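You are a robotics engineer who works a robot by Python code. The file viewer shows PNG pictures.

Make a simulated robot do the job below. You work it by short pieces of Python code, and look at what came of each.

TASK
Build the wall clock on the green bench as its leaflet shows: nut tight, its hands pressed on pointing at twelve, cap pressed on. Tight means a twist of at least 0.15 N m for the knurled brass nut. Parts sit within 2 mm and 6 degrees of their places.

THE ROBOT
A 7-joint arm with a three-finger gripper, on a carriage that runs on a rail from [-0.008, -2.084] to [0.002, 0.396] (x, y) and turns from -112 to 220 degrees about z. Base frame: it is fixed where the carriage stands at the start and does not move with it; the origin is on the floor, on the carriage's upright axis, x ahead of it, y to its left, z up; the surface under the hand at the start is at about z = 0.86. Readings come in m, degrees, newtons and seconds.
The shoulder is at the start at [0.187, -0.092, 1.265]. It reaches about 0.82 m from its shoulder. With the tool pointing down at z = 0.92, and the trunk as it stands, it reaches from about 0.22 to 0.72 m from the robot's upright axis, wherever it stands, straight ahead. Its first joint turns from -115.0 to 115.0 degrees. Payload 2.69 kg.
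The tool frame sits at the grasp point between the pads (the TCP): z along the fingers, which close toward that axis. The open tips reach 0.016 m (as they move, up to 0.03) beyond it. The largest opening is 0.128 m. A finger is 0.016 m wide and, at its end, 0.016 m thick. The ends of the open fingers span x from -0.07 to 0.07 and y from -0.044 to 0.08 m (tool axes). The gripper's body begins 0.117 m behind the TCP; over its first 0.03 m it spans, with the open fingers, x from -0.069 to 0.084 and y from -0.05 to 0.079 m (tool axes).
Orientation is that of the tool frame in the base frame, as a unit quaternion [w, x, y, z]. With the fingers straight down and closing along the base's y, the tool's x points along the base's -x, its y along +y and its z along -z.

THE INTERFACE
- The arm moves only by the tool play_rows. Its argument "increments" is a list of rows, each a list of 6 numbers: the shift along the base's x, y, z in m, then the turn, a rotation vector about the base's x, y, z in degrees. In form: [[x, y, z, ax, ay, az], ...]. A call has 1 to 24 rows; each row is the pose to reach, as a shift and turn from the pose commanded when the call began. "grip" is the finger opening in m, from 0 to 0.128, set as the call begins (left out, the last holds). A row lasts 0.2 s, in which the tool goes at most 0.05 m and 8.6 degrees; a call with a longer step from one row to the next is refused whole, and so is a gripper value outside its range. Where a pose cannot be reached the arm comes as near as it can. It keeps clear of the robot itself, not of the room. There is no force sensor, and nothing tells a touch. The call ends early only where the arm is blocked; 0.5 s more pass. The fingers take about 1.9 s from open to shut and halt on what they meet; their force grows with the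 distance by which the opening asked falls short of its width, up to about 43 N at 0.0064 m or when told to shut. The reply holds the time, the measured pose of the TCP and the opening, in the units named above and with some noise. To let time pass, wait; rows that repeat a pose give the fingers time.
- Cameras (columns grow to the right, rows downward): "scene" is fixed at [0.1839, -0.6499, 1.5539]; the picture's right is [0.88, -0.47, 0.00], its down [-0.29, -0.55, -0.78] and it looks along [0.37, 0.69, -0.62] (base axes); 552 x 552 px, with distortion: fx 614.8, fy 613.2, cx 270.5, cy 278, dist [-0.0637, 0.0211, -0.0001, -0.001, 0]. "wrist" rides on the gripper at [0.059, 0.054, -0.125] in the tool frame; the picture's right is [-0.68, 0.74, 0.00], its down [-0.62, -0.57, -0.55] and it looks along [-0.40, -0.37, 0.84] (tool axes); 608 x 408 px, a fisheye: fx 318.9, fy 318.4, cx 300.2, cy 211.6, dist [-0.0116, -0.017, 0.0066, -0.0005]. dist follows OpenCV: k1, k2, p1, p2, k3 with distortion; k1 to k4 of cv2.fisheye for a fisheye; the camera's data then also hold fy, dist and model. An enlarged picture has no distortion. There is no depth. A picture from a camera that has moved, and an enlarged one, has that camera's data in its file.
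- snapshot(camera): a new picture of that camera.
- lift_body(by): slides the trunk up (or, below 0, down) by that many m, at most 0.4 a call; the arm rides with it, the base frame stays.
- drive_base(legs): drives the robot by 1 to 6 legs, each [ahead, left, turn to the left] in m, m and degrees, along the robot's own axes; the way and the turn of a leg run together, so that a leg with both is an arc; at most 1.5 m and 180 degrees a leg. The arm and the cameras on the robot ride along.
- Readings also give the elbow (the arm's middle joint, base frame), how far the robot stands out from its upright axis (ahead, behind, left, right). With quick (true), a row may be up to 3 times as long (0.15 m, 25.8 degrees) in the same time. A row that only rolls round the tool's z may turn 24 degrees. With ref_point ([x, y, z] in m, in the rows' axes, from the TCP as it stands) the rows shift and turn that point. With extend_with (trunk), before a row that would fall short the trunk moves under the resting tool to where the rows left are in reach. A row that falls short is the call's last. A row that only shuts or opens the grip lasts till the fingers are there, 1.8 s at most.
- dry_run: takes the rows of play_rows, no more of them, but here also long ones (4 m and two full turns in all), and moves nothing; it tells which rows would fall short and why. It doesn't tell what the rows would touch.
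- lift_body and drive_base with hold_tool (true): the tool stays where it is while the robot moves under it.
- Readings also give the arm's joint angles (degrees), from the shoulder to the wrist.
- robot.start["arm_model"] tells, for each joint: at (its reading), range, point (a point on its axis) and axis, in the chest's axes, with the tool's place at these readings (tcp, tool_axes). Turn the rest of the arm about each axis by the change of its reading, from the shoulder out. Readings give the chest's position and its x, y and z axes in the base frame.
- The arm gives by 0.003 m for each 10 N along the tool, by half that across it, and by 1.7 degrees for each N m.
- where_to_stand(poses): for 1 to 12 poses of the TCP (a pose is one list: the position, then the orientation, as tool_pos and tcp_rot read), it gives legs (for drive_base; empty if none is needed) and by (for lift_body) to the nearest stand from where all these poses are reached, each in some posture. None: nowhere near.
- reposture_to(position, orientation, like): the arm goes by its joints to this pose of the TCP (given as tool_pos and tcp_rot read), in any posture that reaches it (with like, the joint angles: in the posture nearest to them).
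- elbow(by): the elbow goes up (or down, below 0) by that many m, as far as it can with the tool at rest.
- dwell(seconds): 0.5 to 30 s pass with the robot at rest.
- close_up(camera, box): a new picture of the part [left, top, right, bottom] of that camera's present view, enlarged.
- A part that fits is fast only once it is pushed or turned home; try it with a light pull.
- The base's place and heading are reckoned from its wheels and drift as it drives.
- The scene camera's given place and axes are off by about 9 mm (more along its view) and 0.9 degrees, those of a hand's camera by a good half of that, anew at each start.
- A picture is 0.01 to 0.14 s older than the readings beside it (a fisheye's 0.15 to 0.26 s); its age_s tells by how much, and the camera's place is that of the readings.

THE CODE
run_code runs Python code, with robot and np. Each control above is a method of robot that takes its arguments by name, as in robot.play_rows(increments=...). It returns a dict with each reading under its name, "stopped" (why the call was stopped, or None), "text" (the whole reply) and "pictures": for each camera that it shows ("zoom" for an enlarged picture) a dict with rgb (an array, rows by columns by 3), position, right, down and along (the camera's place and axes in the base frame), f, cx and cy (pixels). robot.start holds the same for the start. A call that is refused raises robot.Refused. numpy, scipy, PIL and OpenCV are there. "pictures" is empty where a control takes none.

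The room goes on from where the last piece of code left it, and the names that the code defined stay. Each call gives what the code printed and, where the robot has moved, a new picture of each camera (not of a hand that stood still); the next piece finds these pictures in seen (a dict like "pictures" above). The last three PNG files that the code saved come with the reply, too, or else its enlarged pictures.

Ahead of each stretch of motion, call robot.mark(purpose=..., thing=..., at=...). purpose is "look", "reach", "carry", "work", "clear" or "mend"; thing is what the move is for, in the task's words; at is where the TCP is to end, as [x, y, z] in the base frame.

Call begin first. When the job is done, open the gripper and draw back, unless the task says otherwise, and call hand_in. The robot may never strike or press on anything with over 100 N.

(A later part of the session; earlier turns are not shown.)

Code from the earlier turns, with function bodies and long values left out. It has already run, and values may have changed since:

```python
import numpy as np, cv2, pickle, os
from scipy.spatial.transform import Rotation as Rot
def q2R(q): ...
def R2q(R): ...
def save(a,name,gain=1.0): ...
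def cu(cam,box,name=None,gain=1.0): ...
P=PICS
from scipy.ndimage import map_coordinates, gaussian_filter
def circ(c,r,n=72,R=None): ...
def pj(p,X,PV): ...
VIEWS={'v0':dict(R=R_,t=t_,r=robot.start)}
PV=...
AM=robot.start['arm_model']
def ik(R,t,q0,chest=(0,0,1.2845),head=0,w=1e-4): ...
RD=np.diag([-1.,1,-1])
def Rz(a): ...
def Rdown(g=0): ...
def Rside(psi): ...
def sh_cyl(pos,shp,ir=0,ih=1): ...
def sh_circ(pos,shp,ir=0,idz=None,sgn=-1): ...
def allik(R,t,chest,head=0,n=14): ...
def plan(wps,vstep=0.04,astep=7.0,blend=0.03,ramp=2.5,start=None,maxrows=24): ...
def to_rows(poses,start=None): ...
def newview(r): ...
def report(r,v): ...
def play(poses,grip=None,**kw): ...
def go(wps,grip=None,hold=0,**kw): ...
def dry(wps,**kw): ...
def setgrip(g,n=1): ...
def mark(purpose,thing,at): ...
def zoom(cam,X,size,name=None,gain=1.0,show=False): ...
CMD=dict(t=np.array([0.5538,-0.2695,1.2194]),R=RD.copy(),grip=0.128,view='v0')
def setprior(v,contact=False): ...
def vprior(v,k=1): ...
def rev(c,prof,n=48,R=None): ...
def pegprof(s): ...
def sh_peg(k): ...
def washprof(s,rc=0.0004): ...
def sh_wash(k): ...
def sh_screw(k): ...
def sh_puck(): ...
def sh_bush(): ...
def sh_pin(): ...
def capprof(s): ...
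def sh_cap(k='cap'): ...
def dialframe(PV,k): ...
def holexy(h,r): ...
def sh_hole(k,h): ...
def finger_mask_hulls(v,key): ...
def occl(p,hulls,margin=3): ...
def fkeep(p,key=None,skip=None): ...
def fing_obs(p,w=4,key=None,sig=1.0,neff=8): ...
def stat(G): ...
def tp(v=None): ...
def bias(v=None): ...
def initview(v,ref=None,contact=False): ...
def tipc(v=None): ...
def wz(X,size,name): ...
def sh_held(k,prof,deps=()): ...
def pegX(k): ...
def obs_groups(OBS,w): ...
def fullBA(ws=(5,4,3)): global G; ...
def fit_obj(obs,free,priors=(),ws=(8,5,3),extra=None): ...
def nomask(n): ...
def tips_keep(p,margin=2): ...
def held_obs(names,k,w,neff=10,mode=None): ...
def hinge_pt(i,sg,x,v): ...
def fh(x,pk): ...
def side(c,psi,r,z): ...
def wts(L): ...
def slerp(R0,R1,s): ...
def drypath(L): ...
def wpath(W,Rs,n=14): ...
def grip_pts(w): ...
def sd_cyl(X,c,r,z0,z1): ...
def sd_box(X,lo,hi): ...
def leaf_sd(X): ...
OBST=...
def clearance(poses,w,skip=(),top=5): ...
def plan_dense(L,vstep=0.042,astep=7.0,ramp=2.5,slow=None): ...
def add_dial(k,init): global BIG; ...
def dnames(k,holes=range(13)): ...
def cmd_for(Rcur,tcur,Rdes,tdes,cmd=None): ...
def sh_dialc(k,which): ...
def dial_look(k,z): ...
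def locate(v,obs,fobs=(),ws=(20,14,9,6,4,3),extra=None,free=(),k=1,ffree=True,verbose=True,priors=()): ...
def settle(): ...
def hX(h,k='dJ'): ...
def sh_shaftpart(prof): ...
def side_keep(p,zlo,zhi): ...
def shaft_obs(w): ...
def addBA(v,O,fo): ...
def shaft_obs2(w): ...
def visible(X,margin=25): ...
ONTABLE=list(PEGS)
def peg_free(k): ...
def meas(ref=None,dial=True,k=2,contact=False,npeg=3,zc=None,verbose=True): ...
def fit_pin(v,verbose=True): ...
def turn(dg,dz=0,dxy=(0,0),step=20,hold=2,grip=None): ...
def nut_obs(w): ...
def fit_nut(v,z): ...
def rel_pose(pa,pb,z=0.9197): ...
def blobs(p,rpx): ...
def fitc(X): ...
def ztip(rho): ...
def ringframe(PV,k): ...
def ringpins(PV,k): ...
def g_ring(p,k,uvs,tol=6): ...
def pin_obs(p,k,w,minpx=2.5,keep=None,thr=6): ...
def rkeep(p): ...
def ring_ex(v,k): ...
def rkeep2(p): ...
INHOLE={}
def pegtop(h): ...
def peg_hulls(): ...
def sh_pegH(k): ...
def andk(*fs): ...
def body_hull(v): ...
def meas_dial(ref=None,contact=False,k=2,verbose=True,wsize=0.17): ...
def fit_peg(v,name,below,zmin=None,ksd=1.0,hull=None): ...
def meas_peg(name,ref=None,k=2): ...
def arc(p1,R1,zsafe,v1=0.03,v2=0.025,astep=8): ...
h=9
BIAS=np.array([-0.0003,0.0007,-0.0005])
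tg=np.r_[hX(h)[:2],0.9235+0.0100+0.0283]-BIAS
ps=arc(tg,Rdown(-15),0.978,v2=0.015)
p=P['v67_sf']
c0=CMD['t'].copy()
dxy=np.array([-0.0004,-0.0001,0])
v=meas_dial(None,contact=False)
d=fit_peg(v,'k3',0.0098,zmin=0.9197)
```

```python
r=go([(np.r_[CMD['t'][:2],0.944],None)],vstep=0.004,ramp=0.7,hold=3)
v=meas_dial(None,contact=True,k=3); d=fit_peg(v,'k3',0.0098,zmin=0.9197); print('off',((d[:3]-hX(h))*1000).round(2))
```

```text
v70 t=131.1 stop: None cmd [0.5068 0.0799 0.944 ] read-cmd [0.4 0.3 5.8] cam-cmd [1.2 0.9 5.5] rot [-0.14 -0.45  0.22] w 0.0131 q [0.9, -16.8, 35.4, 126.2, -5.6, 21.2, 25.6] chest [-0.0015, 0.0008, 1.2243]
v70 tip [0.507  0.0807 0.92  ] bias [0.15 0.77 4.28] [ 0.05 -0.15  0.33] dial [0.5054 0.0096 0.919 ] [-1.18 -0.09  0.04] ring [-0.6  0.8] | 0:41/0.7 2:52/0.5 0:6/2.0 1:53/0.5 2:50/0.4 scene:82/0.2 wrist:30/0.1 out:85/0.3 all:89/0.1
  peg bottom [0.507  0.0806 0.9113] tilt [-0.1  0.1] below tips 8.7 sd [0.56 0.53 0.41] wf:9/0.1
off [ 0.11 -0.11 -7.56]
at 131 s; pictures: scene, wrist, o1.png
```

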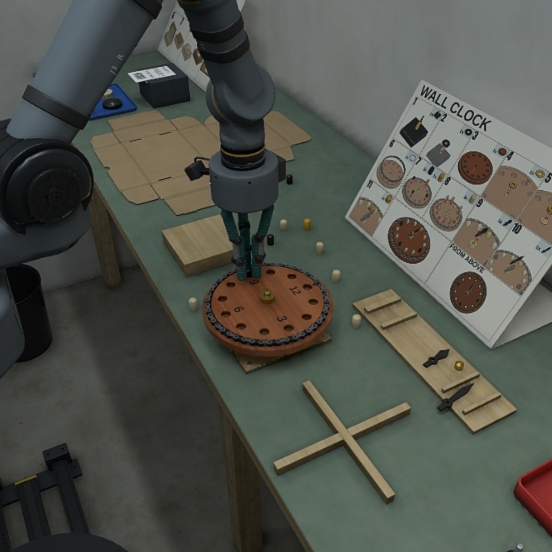

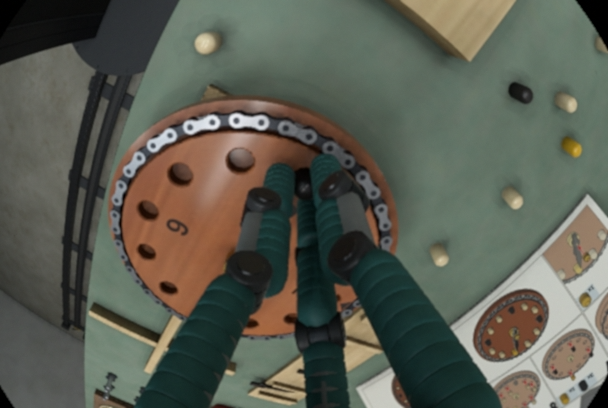

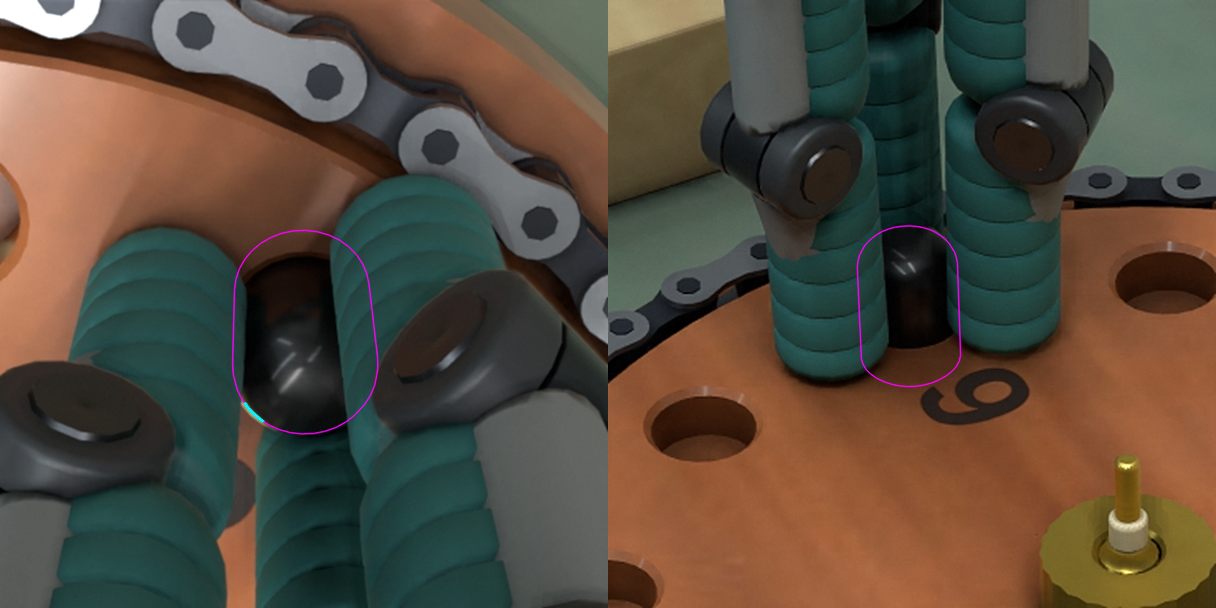

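```python
out=[]
for u_ in ('v67','v68','v69','v70'):
    p=P[u_+'_wf']; R,t=tp(u_); X=t+R@np.array([0,0,0.022]); c=pj(p,X,PV)
    n=(np.array([[x,y] for y in np.arange(-110,110,0.5) for x in np.arange(-110,110,0.5)])/1950+(pj(P['v67_wf'],tp('v67')[1]+tp('v67')[0]@np.array([0,0,0.022]),PV)-[P['v67_wf']['cx'],P['v67_wf']['cy']])/P['v67_wf']['f'])*p['f']+[p['cx'],p['cy']]
    im=np.stack([map_coordinates(p['rgb'][...,k].astype(float),[n[:,1],n[:,0]],order=1) for k in range(3)],-1).reshape(440,440,3); out.append(im)
    g=im[...,0]; print(u_,p['f'],[round(float(np.argmax(np.diff(gaussian_filter(g[290:400,x],1.5)))+290),1) for x in (125,135,145)])
save(np.clip(np.hstack(out)*2,0,255).astype(np.uint8),'o1')
save(np.hstack([P[n]['rgb'][150:450,130:420] for n in ('v50_sh','v51_sh','v55_sh','v56_sh','v57_sh')]),'o2',1.7)
```

```text
v67 1733.6 [341.0, 348.0, 353.0]
v68 1733.6 [341.0, 347.0, 353.0]
v69 1733.6 [341.0, 347.0, 353.0]
v70 1733.6 [358.0, 364.0, 370.0]
at 131 s; pictures: o1.png, o2.png
```

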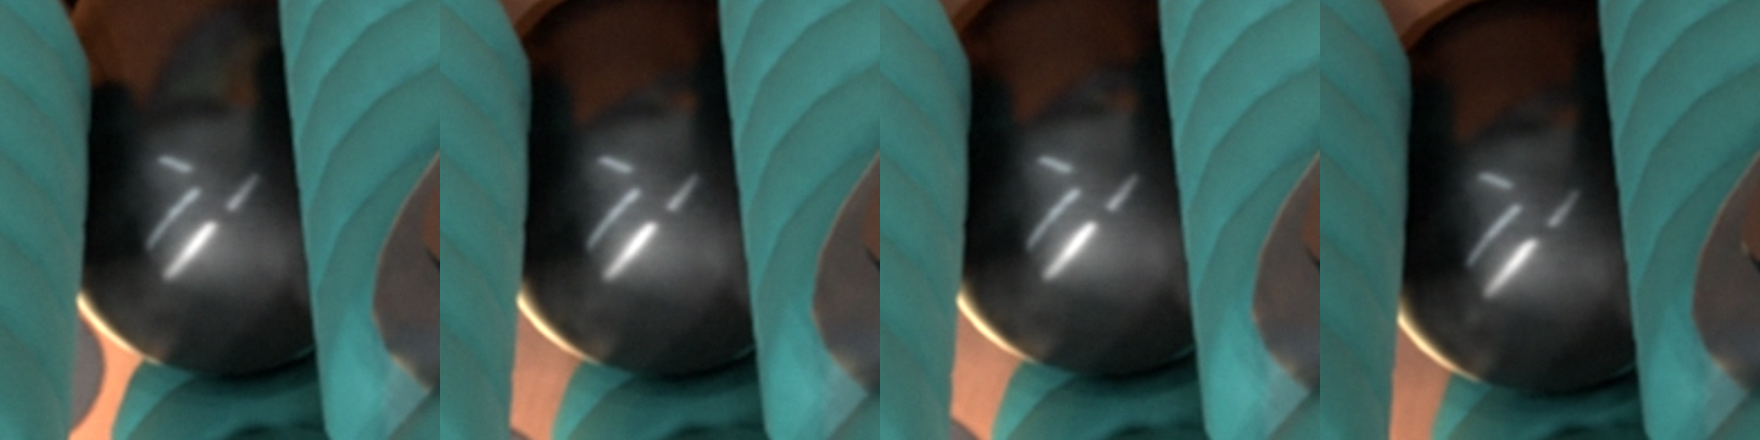

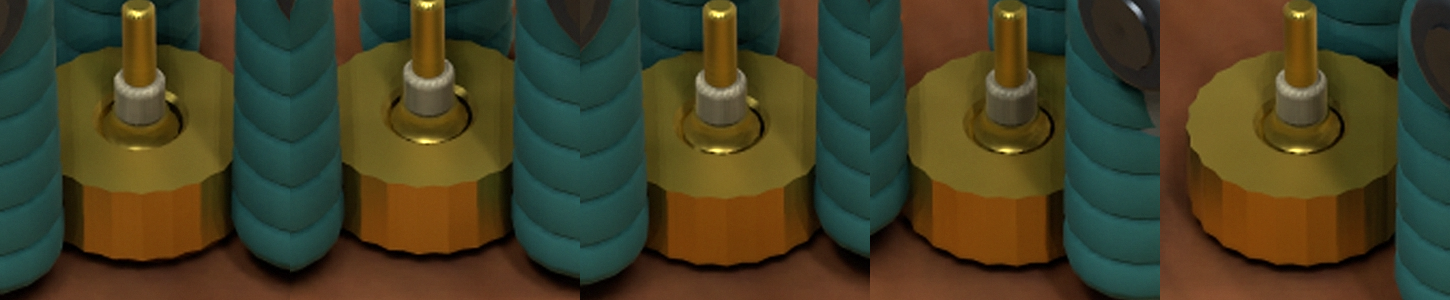

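```python
r=go([(np.r_[CMD['t'][:2],0.9512],None)],vstep=0.004,ramp=0.7,hold=3)
v=meas_dial(None,contact=False); d=fit_peg(v,'k3',0.0087,zmin=0.9197); print('off',((d[:3]-hX(h))*1000).round(2))
```

```text
v71 t=132.4 stop: None cmd [0.5068 0.0799 0.9512] read-cmd [-0.1 -1.4 -0.9] cam-cmd [-0.2  0.  -1.1] rot [-0.05 -0.16  0.16] w 0.0131 q [0.9, -16.8, 35.0, 126.3, -5.6, 21.8, 25.2] chest [0.0, 0.0005, 1.2238]
v71 tip [0.5066 0.0801 0.9212] bias [-0.19  0.32 -1.74] [-0.13  0.03  0.26] dial [0.5054 0.0093 0.919 ] [-1.09  0.03  0.02] ring [-0.6  0.8] | 0:41/0.5 2:52/0.4 0:6/1.5 1:60/0.5 2:57/0.7 scene:82/0.1 wrist:32/0.1 out:86/0.1 all:87/0.1
  peg bottom [0.5066 0.0801 0.9126] tilt [-0.3  0.3] below tips 8.7 sd [0.56 0.53 0.41] wf:9/0.1
off [-0.16 -0.37 -6.5 ]
at 132 s; pictures: scene, wrist, o1.png
```

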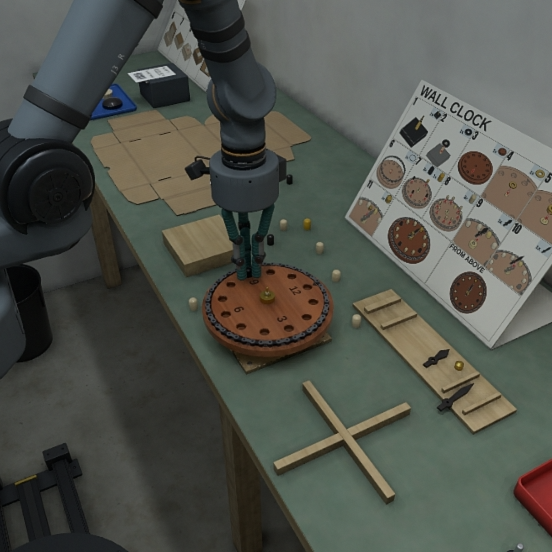

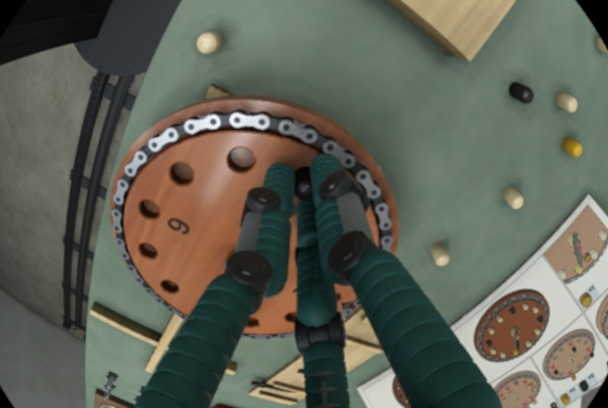

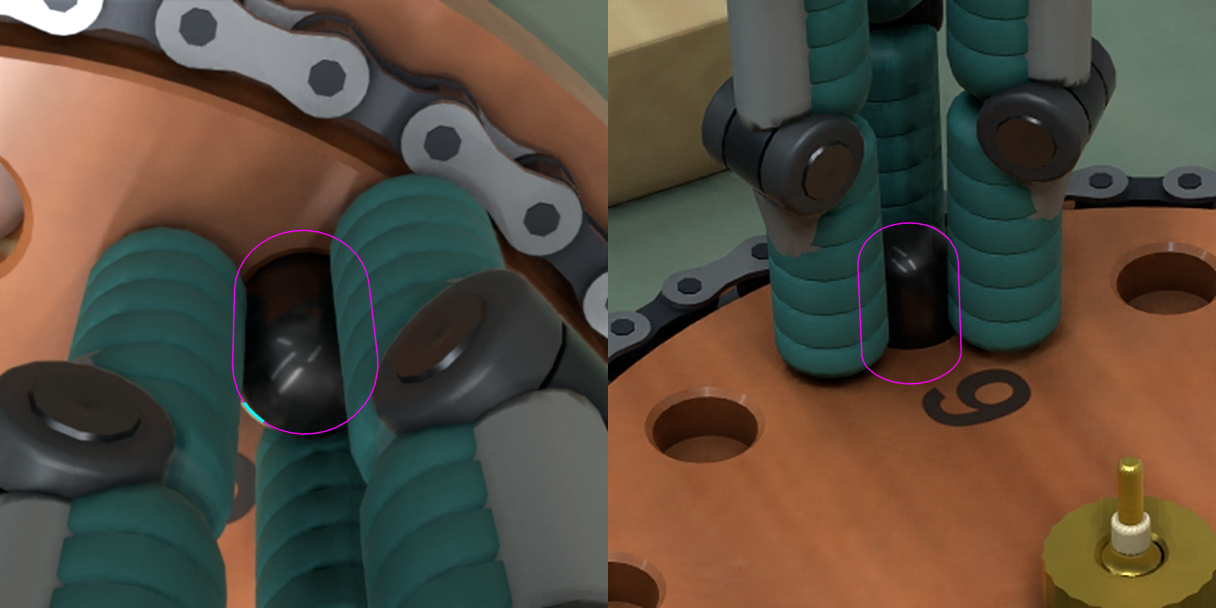

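```python
import os, glob
s=robot.snapshot(camera='scene')['pictures']['scene']
save(cv2.resize(s['rgb'],None,fx=2,fy=2,interpolation=cv2.INTER_CUBIC),'a',1.3)
w=robot.snapshot(camera='wrist')['pictures']['wrist']
save(cv2.resize(w['rgb'],None,fx=2,fy=2,interpolation=cv2.INTER_CUBIC),'b',1.2)
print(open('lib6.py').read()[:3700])
print(OBST.keys() if isinstance(OBST,dict) else OBST)
print(INHOLE,ONTABLE)
print([k for k in P if 'lea' in k.lower() or 'L'==k[0]])
print(sorted(glob.glob('*.png')))
```

```text
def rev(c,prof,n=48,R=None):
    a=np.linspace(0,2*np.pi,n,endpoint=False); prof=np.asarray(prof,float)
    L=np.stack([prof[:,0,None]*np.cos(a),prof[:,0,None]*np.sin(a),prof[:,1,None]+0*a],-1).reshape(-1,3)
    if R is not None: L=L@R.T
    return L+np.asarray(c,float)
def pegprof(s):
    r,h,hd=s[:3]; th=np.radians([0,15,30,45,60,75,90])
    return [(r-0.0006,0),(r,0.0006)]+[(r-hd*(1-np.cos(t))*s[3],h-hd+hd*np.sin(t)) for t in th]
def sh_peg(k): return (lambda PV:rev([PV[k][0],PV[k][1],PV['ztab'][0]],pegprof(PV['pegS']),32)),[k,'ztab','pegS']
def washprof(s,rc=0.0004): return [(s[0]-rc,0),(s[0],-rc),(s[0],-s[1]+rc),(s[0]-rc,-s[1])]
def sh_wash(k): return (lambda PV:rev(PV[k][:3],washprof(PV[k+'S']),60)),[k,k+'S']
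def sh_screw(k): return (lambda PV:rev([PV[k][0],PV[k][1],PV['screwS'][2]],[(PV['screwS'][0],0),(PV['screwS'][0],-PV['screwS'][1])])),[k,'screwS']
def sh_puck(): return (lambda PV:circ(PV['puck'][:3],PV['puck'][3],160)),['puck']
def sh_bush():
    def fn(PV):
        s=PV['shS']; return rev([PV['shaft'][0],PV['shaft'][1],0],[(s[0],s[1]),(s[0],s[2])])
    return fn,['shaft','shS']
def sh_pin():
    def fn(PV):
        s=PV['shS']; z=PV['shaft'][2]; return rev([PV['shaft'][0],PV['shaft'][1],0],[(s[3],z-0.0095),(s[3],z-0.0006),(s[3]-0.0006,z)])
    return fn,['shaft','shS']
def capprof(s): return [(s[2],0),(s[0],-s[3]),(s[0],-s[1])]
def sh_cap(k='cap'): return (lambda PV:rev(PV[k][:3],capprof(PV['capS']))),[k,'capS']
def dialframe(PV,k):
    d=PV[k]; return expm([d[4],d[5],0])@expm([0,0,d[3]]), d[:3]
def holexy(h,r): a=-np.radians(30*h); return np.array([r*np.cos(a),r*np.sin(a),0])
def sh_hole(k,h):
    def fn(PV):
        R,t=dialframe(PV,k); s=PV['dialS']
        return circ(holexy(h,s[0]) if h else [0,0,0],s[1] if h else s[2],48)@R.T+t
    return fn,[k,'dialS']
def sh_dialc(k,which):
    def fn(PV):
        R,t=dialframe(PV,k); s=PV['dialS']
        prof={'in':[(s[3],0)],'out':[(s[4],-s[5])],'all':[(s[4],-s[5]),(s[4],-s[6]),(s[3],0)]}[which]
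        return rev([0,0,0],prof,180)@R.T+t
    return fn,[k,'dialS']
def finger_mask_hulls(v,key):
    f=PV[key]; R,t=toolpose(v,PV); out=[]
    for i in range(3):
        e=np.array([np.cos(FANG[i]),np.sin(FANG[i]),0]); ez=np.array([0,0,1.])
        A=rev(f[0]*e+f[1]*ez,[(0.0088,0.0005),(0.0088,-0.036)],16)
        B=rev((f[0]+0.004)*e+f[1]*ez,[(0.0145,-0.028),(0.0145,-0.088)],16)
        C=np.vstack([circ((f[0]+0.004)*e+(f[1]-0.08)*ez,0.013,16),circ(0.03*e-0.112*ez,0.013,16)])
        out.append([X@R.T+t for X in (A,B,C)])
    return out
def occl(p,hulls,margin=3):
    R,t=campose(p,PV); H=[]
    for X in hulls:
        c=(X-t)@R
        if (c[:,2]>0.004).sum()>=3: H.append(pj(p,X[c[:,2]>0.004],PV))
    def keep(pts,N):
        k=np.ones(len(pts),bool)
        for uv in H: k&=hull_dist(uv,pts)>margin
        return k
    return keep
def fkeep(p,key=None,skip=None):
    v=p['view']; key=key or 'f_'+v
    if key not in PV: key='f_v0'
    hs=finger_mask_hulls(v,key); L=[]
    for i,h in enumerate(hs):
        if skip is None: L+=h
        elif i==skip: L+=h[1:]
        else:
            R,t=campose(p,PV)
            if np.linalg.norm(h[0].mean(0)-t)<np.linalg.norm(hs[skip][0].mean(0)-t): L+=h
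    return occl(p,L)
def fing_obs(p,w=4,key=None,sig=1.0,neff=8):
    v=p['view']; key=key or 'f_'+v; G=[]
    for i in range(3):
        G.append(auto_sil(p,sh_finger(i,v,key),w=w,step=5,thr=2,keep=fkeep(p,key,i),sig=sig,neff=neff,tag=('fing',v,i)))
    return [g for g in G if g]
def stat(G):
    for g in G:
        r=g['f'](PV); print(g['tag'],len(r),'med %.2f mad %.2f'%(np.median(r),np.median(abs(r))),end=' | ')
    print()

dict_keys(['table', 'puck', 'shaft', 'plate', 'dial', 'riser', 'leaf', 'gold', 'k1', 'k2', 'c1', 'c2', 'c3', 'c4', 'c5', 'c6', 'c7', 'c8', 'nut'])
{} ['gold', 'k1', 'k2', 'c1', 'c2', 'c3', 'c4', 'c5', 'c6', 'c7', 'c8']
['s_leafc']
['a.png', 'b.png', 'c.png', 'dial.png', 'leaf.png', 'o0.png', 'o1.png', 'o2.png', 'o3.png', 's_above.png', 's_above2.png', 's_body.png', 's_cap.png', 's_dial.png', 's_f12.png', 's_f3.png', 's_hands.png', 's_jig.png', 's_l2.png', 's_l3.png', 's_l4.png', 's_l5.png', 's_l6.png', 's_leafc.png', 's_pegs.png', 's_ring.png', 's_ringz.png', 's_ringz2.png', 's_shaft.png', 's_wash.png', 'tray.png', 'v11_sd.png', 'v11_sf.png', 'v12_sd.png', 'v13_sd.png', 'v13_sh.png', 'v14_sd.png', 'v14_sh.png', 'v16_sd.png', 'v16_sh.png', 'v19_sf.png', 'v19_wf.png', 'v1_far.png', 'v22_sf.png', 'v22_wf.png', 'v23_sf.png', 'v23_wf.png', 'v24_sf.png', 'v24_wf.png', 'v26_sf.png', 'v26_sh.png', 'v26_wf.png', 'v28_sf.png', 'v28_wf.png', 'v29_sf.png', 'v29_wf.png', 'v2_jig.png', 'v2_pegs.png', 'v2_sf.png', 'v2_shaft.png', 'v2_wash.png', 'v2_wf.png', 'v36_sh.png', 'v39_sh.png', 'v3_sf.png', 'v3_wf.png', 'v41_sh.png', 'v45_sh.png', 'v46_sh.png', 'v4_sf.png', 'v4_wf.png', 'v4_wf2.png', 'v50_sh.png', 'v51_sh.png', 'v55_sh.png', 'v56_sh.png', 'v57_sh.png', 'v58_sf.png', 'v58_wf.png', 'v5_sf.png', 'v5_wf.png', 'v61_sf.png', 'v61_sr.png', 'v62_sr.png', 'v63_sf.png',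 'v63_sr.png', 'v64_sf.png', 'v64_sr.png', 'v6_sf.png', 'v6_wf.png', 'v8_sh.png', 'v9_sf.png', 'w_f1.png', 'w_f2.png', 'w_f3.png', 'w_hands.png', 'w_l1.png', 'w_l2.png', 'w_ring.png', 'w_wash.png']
at 132 s; pictures: a.png, b.png
```

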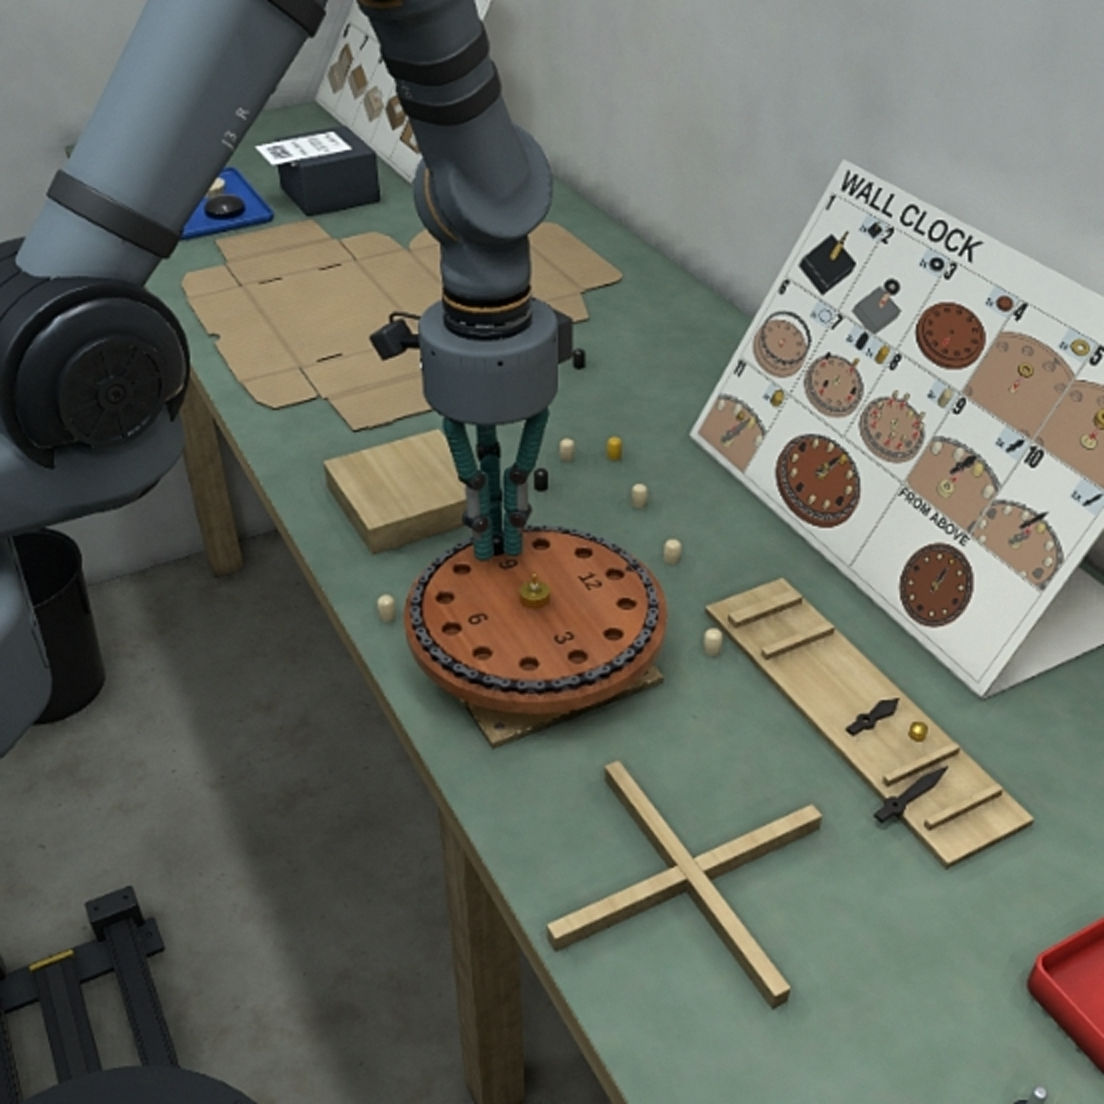

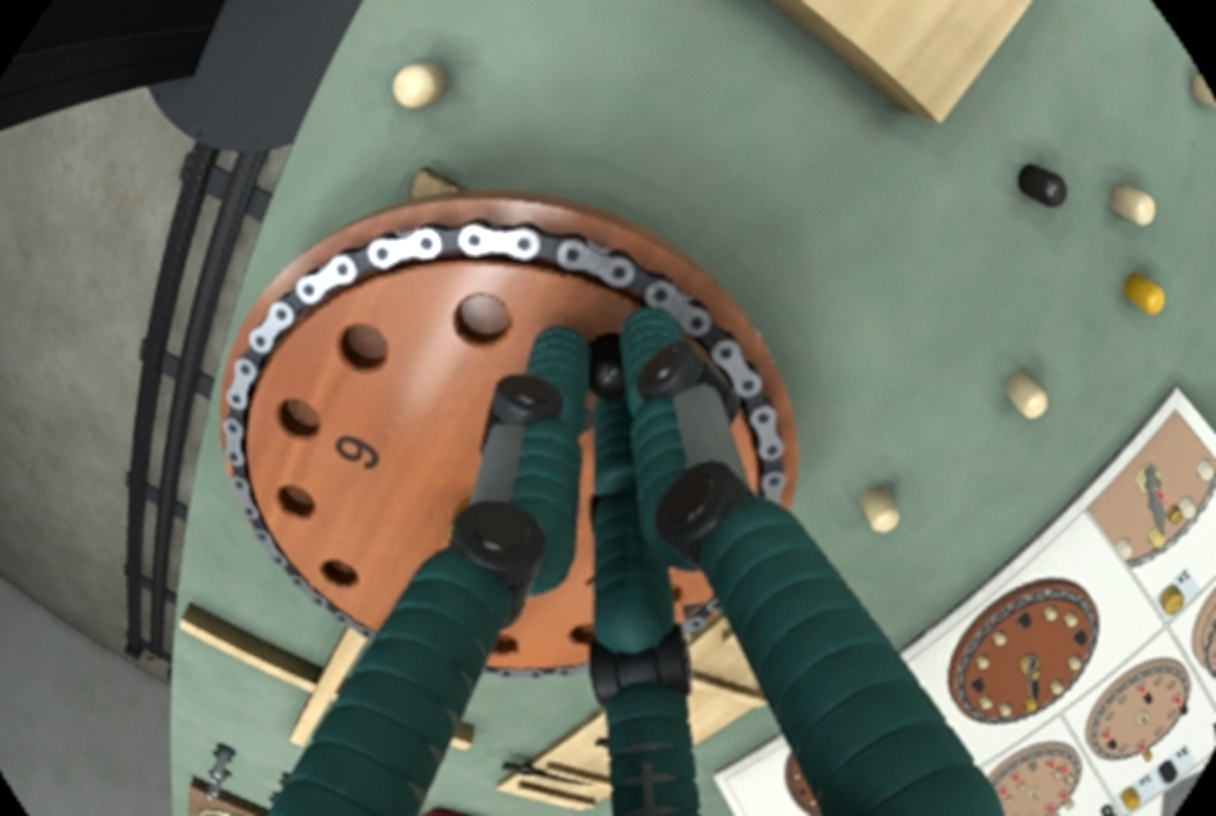

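```python
for i in range(24,72):
    v='v%d'%i; V=VIEWS[v]; r=V['r']; Rc=V['cmd'][1]
    gam=np.degrees(Rot.from_matrix(Rc@RD.T).as_rotvec())[2]
    e=np.degrees(Rot.from_matrix(V['R']@Rc.T).as_rotvec())
    e2=np.degrees(Rot.from_matrix(q2R(r['tcp_rot'])@Rc.T).as_rotvec())
    b=bias(v)[1] if np.any(PV[v]!=0) else None
    print(v,r['time_s'],'g %.1f'%gam,'z %.4f'%V['cmd'][0][2],'grip',V['grip'],r['width'],'camrot',e.round(2),'read',e2.round(2),'vis',None if b is None else b.round(2),'q7',r['joint angles'][6])
print({k:PV[k] for k in PV if 'nut' in k.lower() and k.endswith('S')})
import inspect
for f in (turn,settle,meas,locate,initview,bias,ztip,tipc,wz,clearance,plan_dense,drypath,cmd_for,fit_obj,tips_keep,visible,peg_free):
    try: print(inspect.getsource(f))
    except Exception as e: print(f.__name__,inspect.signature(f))
```

```text
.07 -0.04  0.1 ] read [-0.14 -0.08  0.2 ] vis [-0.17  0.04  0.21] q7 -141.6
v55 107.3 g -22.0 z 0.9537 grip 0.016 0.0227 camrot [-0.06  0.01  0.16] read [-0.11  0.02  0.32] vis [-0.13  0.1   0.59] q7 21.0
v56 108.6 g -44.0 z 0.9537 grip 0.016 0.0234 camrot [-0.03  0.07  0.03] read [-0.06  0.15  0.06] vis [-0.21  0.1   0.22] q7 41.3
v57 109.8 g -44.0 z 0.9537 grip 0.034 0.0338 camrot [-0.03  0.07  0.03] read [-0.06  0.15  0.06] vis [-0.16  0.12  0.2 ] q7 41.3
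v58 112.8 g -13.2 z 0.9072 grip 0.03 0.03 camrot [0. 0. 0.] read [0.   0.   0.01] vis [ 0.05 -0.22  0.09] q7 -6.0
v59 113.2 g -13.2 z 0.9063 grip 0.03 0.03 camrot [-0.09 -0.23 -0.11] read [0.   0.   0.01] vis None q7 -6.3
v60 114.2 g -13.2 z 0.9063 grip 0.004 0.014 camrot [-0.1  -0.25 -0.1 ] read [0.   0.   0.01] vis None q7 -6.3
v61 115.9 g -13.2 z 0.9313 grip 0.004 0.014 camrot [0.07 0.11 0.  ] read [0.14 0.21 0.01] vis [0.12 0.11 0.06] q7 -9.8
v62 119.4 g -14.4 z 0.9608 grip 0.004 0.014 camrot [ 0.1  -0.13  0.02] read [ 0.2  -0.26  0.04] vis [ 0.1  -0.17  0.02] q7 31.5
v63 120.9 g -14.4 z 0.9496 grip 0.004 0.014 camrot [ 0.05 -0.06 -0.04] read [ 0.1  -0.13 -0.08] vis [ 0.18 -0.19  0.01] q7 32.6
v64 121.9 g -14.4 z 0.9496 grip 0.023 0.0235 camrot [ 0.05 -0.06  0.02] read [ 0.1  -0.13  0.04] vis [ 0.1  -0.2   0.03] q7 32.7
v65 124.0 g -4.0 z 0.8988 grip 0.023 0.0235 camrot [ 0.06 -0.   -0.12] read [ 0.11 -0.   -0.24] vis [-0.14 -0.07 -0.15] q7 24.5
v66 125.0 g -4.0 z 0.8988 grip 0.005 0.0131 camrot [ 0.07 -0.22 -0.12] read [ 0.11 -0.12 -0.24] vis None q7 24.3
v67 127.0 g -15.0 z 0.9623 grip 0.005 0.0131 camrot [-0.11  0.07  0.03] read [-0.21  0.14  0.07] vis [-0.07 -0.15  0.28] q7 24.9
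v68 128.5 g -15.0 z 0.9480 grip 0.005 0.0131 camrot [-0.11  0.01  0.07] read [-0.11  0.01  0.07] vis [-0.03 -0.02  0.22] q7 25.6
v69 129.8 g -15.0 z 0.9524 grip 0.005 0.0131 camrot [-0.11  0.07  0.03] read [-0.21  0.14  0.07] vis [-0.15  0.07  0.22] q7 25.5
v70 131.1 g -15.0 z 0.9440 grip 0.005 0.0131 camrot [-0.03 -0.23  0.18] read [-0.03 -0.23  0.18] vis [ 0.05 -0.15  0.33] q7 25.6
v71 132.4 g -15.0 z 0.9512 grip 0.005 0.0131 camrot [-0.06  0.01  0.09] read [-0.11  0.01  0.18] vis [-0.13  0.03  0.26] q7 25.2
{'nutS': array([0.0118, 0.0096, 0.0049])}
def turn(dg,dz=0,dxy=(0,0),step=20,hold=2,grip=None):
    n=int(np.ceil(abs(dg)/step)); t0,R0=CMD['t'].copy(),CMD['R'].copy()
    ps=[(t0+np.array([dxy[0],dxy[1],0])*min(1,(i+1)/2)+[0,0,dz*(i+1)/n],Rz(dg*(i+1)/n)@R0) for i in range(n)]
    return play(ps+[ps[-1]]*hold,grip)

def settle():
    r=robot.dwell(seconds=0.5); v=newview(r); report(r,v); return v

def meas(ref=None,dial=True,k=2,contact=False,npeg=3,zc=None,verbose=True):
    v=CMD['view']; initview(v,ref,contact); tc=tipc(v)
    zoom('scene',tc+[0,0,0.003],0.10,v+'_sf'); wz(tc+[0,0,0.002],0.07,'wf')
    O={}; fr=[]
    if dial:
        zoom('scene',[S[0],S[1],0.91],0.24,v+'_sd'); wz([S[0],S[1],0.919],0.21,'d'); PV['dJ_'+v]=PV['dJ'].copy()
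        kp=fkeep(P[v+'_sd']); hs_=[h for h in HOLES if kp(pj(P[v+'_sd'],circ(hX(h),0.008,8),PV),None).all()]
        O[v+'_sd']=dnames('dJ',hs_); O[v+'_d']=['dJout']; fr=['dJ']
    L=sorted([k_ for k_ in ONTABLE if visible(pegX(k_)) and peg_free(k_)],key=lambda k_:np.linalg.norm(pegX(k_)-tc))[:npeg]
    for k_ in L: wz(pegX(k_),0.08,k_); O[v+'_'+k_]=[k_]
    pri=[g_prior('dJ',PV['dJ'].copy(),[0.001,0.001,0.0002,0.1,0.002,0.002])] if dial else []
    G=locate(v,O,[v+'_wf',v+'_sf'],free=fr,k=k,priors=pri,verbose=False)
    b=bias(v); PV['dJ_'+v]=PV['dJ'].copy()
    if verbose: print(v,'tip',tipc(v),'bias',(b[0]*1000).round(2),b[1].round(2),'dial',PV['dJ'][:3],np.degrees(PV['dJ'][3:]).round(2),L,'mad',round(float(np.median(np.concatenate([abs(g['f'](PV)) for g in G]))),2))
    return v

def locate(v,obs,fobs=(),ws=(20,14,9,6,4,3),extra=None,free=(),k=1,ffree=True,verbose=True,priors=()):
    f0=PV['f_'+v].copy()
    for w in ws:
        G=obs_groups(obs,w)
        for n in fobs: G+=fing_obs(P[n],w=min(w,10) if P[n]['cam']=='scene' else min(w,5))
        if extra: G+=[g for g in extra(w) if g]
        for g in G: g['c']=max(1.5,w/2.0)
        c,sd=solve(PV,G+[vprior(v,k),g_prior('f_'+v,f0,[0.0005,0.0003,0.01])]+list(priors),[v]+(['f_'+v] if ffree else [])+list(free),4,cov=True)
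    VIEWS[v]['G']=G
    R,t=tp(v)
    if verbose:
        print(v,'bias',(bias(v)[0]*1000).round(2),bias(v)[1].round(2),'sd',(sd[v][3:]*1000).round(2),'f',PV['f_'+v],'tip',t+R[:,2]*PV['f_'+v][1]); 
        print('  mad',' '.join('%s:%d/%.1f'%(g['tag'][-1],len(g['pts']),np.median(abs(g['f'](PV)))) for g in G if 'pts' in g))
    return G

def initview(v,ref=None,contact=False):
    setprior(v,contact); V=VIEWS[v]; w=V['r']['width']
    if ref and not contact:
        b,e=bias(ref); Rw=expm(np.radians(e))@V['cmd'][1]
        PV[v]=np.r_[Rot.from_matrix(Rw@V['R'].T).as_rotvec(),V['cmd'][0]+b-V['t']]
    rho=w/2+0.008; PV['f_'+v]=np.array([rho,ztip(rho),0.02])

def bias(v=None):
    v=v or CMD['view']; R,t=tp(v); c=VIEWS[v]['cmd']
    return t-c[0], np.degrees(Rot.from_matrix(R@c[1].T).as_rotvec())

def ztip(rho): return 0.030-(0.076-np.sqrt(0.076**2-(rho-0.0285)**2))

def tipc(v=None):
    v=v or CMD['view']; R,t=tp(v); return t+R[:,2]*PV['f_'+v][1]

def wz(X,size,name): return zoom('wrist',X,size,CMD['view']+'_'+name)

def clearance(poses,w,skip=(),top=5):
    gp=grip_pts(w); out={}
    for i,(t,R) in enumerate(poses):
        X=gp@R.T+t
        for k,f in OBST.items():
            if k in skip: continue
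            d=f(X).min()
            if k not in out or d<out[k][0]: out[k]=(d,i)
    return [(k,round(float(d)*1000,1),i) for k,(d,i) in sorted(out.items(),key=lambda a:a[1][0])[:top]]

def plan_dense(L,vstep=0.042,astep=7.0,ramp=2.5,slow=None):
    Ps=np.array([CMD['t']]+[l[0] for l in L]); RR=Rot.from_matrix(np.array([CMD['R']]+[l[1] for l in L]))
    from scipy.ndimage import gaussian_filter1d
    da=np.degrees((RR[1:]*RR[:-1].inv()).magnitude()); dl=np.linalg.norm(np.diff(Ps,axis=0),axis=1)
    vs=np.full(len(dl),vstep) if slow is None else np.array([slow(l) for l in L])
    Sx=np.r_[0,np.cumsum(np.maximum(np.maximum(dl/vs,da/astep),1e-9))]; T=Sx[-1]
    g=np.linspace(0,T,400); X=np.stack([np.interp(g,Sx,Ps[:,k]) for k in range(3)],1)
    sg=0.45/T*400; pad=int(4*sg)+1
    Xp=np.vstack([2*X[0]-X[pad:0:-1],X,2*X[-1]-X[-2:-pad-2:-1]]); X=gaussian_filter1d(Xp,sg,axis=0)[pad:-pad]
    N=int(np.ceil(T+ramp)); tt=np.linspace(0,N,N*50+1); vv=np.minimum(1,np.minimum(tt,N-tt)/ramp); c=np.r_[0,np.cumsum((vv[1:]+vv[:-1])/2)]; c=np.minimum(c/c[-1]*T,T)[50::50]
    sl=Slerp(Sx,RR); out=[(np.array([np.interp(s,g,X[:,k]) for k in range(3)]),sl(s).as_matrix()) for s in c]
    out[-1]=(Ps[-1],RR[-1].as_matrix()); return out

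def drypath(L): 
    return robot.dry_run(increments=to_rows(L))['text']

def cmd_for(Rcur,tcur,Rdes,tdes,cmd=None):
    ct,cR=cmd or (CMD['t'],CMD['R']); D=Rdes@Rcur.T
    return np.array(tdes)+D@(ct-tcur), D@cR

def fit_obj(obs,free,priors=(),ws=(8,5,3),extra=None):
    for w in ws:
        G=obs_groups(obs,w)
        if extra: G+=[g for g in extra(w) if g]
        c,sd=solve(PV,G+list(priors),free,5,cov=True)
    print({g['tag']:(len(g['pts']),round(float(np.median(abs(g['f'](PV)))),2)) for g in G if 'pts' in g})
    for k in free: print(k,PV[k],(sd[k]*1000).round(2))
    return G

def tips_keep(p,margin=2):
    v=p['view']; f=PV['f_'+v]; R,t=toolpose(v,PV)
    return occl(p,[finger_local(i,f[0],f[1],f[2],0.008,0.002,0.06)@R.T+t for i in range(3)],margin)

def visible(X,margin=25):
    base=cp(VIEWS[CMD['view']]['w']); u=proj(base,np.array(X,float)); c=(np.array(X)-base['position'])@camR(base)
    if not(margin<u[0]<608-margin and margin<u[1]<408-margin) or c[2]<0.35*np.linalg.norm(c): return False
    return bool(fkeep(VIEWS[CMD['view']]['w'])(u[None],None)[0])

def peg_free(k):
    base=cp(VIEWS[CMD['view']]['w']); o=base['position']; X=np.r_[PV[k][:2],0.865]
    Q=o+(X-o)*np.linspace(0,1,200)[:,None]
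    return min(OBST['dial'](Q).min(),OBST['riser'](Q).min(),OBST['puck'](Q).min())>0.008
at 132 s; pictures: none, as the robot has not moved
```

```python
for i in range(28,58):
    v='v%d'%i; V=VIEWS[v]; r=V['r']; Rc=V['cmd'][1]
    gam=np.degrees(Rot.from_matrix(Rc@RD.T).as_rotvec())[2]
    e2=np.degrees(Rot.from_matrix(q2R(r['tcp_rot'])@Rc.T).as_rotvec())
    b=bias(v) if np.any(PV[v]!=0) else None
    print(v,r['time_s'],'g %.1f'%gam,'z %.4f'%V['cmd'][0][2],'grip',V['grip'],r['width'],'read %.2f'%e2[2],'vis',None if b is None else (b[1].round(2),(b[0]*1000).round(1)),'q7',r['joint angles'][6])
print({k:PV[k] for k in PV if 'nut' in k.lower()})
```

```text
v28 50.4 g 90.0 z 0.8987 grip 0.016 0.0231 read 0.00 vis (array([-0.2 ,  0.15,  0.02]), array([ 0.1,  0.1, -0. ])) q7 -115.0
v29 53.7 g 150.0 z 0.9805 grip 0.016 0.0231 read -0.02 vis (array([ 0.2 ,  0.21, -0.03]), array([ 0.6, -0.3, -0.5])) q7 -144.3
v30 55.6 g 150.0 z 0.9593 grip 0.016 0.0231 read -0.02 vis (array([ 0.2 ,  0.19, -0.12]), array([0.3, 0.9, 0.6])) q7 -142.6
v31 57.5 g 30.0 z 0.9588 grip 0.016 0.0231 read 0.02 vis (array([-0.03, -0.09,  0.23]), array([-0.2,  0.2, -0.5])) q7 -27.3
v32 59.8 g -150.0 z 0.9558 grip 0.016 0.0231 read 0.27 vis (array([0.17, 0.18, 1.01]), array([-0.3,  0.4, -0.1])) q7 138.3
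v33 60.4 g -150.0 z 0.9558 grip 0.032 0.0319 read 0.13 vis None q7 138.4
v34 63.7 g 150.0 z 0.9558 grip 0.032 0.0319 read 0.20 vis (array([ 0.14, -0.02, -0.58]), array([-0.4,  0.4, -0.2])) q7 -142.4
v35 64.9 g 150.0 z 0.9558 grip 0.016 0.0231 read 0.09 vis None q7 -142.3
v36 67.2 g -30.0 z 0.9534 grip 0.016 0.0231 read -0.02 vis (array([-0.15, -0.01,  1.25]), array([-0.1,  1. ,  0.7])) q7 29.9
v37 68.9 g -160.0 z 0.9530 grip 0.016 0.0231 read -0.30 vis None q7 148.3
v38 69.5 g -160.0 z 0.9530 grip 0.032 0.032 read 0.15 vis None q7 148.1
v39 72.9 g 150.0 z 0.9530 grip 0.032 0.032 read -0.13 vis (array([ 0.02,  0.18, -0.01]), array([ 0.4,  0.5, -0.6])) q7 -142.0
v40 73.6 g 150.0 z 0.9545 grip 0.016 0.0235 read -0.02 vis None q7 -142.1
v41 77.3 g -160.0 z 0.9532 grip 0.016 0.0235 read -0.08 vis (array([-0.01,  0.12, -0.07]), array([-0. ,  0.4, -0.5])) q7 147.8
v42 77.9 g -160.0 z 0.9532 grip 0.032 0.032 read -0.08 vis None q7 147.8
v43 81.0 g 150.0 z 0.9542 grip 0.032 0.032 read 0.34 vis None q7 -143.7
v44 82.1 g 150.0 z 0.9542 grip 0.016 0.0233 read -0.02 vis (array([-0.02, -0.07,  0.03]), array([-0.2,  0.5, -0.5])) q7 -142.0
v45 84.6 g -30.0 z 0.9534 grip 0.016 0.0233 read -0.02 vis (array([-0.01,  0.14,  0.05]), array([ 0.1,  0.3, -0.4])) q7 27.6
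v46 86.9 g -150.0 z 0.9531 grip 0.016 0.0233 read -0.09 vis (array([ 0.08,  0.1 , -0.02]), array([-0.2,  0.4, -0.2])) q7 139.9
v47 87.7 g -150.0 z 0.9531 grip 0.032 0.0321 read -0.09 vis None q7 139.9
v48 91.0 g 150.0 z 0.9536 grip 0.032 0.0321 read 0.20 vis None q7 -142.1
v49 92.1 g 150.0 z 0.9536 grip 0.016 0.0232 read 0.20 vis (array([-0.03,  0.22,  0.26]), array([ 0.2,  0.4, -1.6])) q7 -142.1
v50 95.0 g -22.0 z 0.9532 grip 0.016 0.0232 read -0.26 vis (array([-0.07, -0.05, -0.3 ]), array([-0.3,  0.7, -1.6])) q7 22.4
v51 98.3 g -149.0 z 0.9530 grip 0.016 0.0232 read -0.15 vis (array([-0.08,  0.3 , -0.03]), array([ 0.4,  1.6, -1.1])) q7 138.3
v52 99.8 g -149.0 z 0.9530 grip 0.032 0.032 read -0.15 vis None q7 138.2
v53 102.9 g 150.0 z 0.9538 grip 0.032 0.032 read 0.34 vis None q7 -141.7
v54 104.0 g 150.0 z 0.9538 grip 0.016 0.0227 read 0.20 vis (array([-0.17,  0.04,  0.21]), array([-0.3,  0.3, -0.5])) q7 -141.6
v55 107.3 g -22.0 z 0.9537 grip 0.016 0.0227 read 0.32 vis (array([-0.13,  0.1 ,  0.59]), array([ 0. ,  0.5, -0.9])) q7 21.0
v56 108.6 g -44.0 z 0.9537 grip 0.016 0.0234 read 0.06 vis (array([-0.21,  0.1 ,  0.22]), array([ 0.1,  0.4, -0.9])) q7 41.3
v57 109.8 g -44.0 z 0.9537 grip 0.034 0.0338 read 0.06 vis (array([-0.16,  0.12,  0.2 ]), array([ 0.1,  0.4, -1. ])) q7 41.3
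{'nut': array([ 0.7233, -0.0615,  0.8767]), 'nutS': array([0.0118, 0.0096, 0.0049]), 'nutH': array([0.5053, 0.009 , 0.9326, 0.0049, 0.0021])}
at 132 s; pictures: none, as the robot has not moved
```

```python
for v in ['v65','v67','v68','v69','v70','v71']:
    k='pg_'+v; R,t=tp(v)
    print(v,VIEWS[v]['r']['time_s'],'cmd z',VIEWS[v]['cmd'][0][2].round(4),'true z',t[2].round(4),'tip',tipc(v),PV['f_'+v],PV.get(k), None if k not in PV else ((tipc(v)-PV[k][:3])[2]*1000).round(2))
print(PV['pegS'],PV['dialS'],PV['dJ'],PV['ringJ'],PV['capS'],PV['cap'],PV['shS'],PV['shaft'],PV['sh'])
for v in ('v54','v55','v56','v57'): print(v,VIEWS[v]['w'].get('age_s'),VIEWS[v]['r']['time_s'])
p=cu('scene',[345,75,552,350]); save(p,'a',1.15)
p=cu('scene',[375,205,440,270]); save(p,'b',1.15)
p=zoom('scene',[0.505,0.009,0.93],0.07,'tmp'); save(p,'c',1.5)
```

```text
v65 124.0 cmd z 0.8988 true z 0.8979 tip [0.5136 0.1491 0.8686] [0.0196 0.0293 0.0176] None None
v67 127.0 cmd z 0.9623 true z 0.9618 tip [0.5074 0.0807 0.9336] [0.0141 0.0282 0.0228] [ 0.5073  0.0806  0.9241 -0.0214  0.0183] 9.53
v68 128.5 cmd z 0.948 true z 0.9499 tip [0.5071 0.0805 0.9217] [0.0141 0.0282 0.0227] [ 0.5071  0.0806  0.9117 -0.0033  0.0027] 10.05
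v69 129.8 cmd z 0.9524 true z 0.9511 tip [0.5071 0.0804 0.9229] [0.0141 0.0282 0.0228] [ 0.5071  0.0804  0.9128 -0.0043  0.0041] 10.06
v70 131.1 cmd z 0.944 true z 0.9483 tip [0.507  0.0807 0.92  ] [0.0141 0.0282 0.0192] [ 0.507   0.0806  0.9113 -0.0021  0.0017] 8.7
v71 132.4 cmd z 0.9512 true z 0.9495 tip [0.5066 0.0801 0.9212] [0.0141 0.0282 0.0173] [ 0.5066  0.0801  0.9126 -0.0053  0.0046] 8.67
[0.007  0.0202 0.004  1.022 ] [0.0712 0.0073 0.0042 0.0881 0.1033 0.007  0.019 ] [ 0.5054  0.0093  0.919  -0.0191  0.0005  0.0003] [0.5048 0.01   0.9201 0.0433 0.0003 0.0001] [0.0064 0.0125 0.0028 0.0035] [ 0.7138 -0.2112  0.88  ] [0.0039 0.906  0.93   0.0017] [0.5049 0.0091 0.9461] [0.5049 0.0094 0.9461]
v54 0.228 104.0
v55 0.216 107.3
v56 0.211 108.6
v57 0.241 109.8
at 132 s; pictures: a.png, b.png, c.png
```

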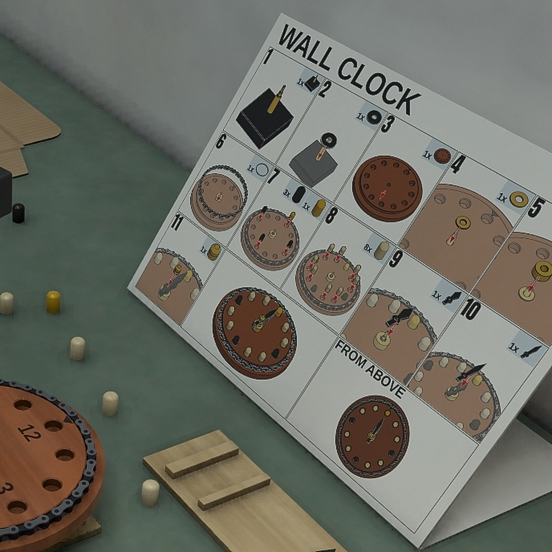

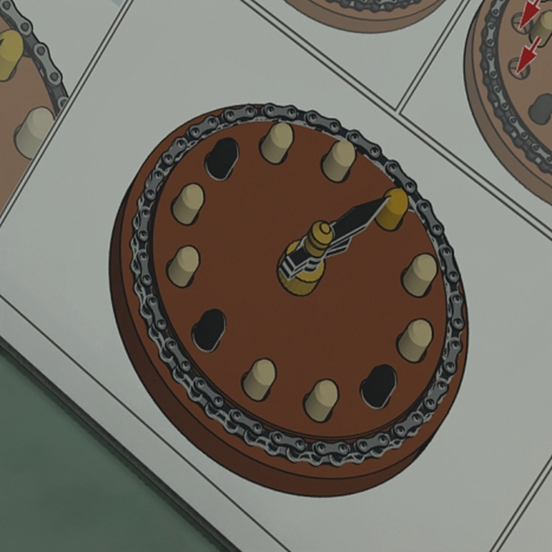

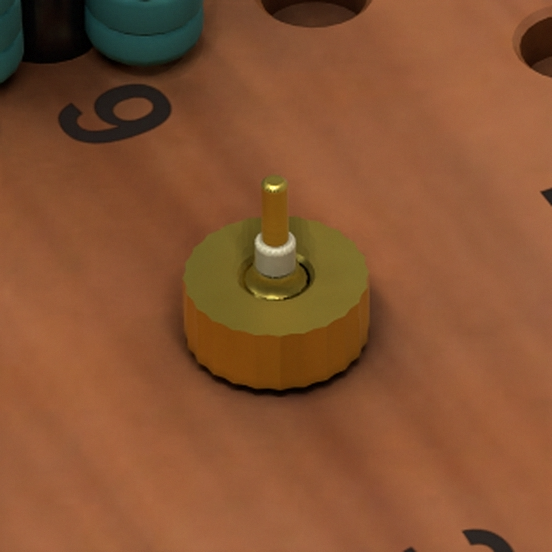

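```python
src='''
BIAS=np.array([-0.0003,0.0006,-0.0006])
def add_seated(name,h):
    INHOLE[h]=name
    c=hX(h)[:2].copy()
    OBST['p%d'%h]=lambda X,c=c: np.maximum(np.hypot(X[:,0]-c[0],X[:,1]-c[1])-0.007,X[:,2]-0.932)
def here(): return (CMD['t'].copy(),CMD['R'].copy())
'''
open('lib8.py','w').write(src); exec(src)
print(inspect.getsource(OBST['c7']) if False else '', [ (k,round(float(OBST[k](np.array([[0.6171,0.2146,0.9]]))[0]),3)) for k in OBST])
tgt=np.r_[PV['k2'][:2],0.8992]-BIAS*[1,1,0]
R1=Rdown(-10)
save_cmd=dict(CMD)
CMD['t']=np.array([0.5070,0.0799,0.9478])
ps=arc(tgt,R1,0.982)
CMD.update(save_cmd)
print(len(ps),clearance(ps,0.023,top=6))
print(robot.dry_run(increments=to_rows(ps))['text'])
for g in (-10,):
    for X in ([0.7606,0.3987,0.899],[0.7154,0.3885,0.899]):
        print(robot.where_to_stand(poses=[X+R2q(Rdown(g))])['text'])
print(AM)
```

```text
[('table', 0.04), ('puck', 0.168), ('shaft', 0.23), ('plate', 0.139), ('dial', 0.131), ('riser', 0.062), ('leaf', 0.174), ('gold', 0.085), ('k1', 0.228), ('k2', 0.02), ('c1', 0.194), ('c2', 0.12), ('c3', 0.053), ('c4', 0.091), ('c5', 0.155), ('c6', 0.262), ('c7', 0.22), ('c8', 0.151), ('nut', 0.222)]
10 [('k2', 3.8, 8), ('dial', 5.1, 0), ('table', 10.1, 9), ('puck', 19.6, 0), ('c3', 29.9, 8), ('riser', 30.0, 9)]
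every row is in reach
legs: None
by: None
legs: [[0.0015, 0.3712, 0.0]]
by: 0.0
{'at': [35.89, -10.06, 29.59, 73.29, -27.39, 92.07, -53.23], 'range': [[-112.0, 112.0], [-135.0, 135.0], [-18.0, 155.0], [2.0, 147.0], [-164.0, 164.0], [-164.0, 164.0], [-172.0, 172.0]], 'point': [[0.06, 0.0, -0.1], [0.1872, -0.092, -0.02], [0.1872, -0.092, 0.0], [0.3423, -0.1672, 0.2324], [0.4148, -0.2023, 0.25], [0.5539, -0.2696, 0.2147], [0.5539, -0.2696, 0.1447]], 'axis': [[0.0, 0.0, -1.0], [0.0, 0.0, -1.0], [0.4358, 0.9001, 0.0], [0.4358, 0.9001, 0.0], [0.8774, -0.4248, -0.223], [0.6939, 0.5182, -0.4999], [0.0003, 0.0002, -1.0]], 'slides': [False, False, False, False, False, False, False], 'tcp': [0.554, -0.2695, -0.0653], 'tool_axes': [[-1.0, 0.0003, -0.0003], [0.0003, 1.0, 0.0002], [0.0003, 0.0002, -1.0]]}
at 132 s; pictures: scene, wrist
```

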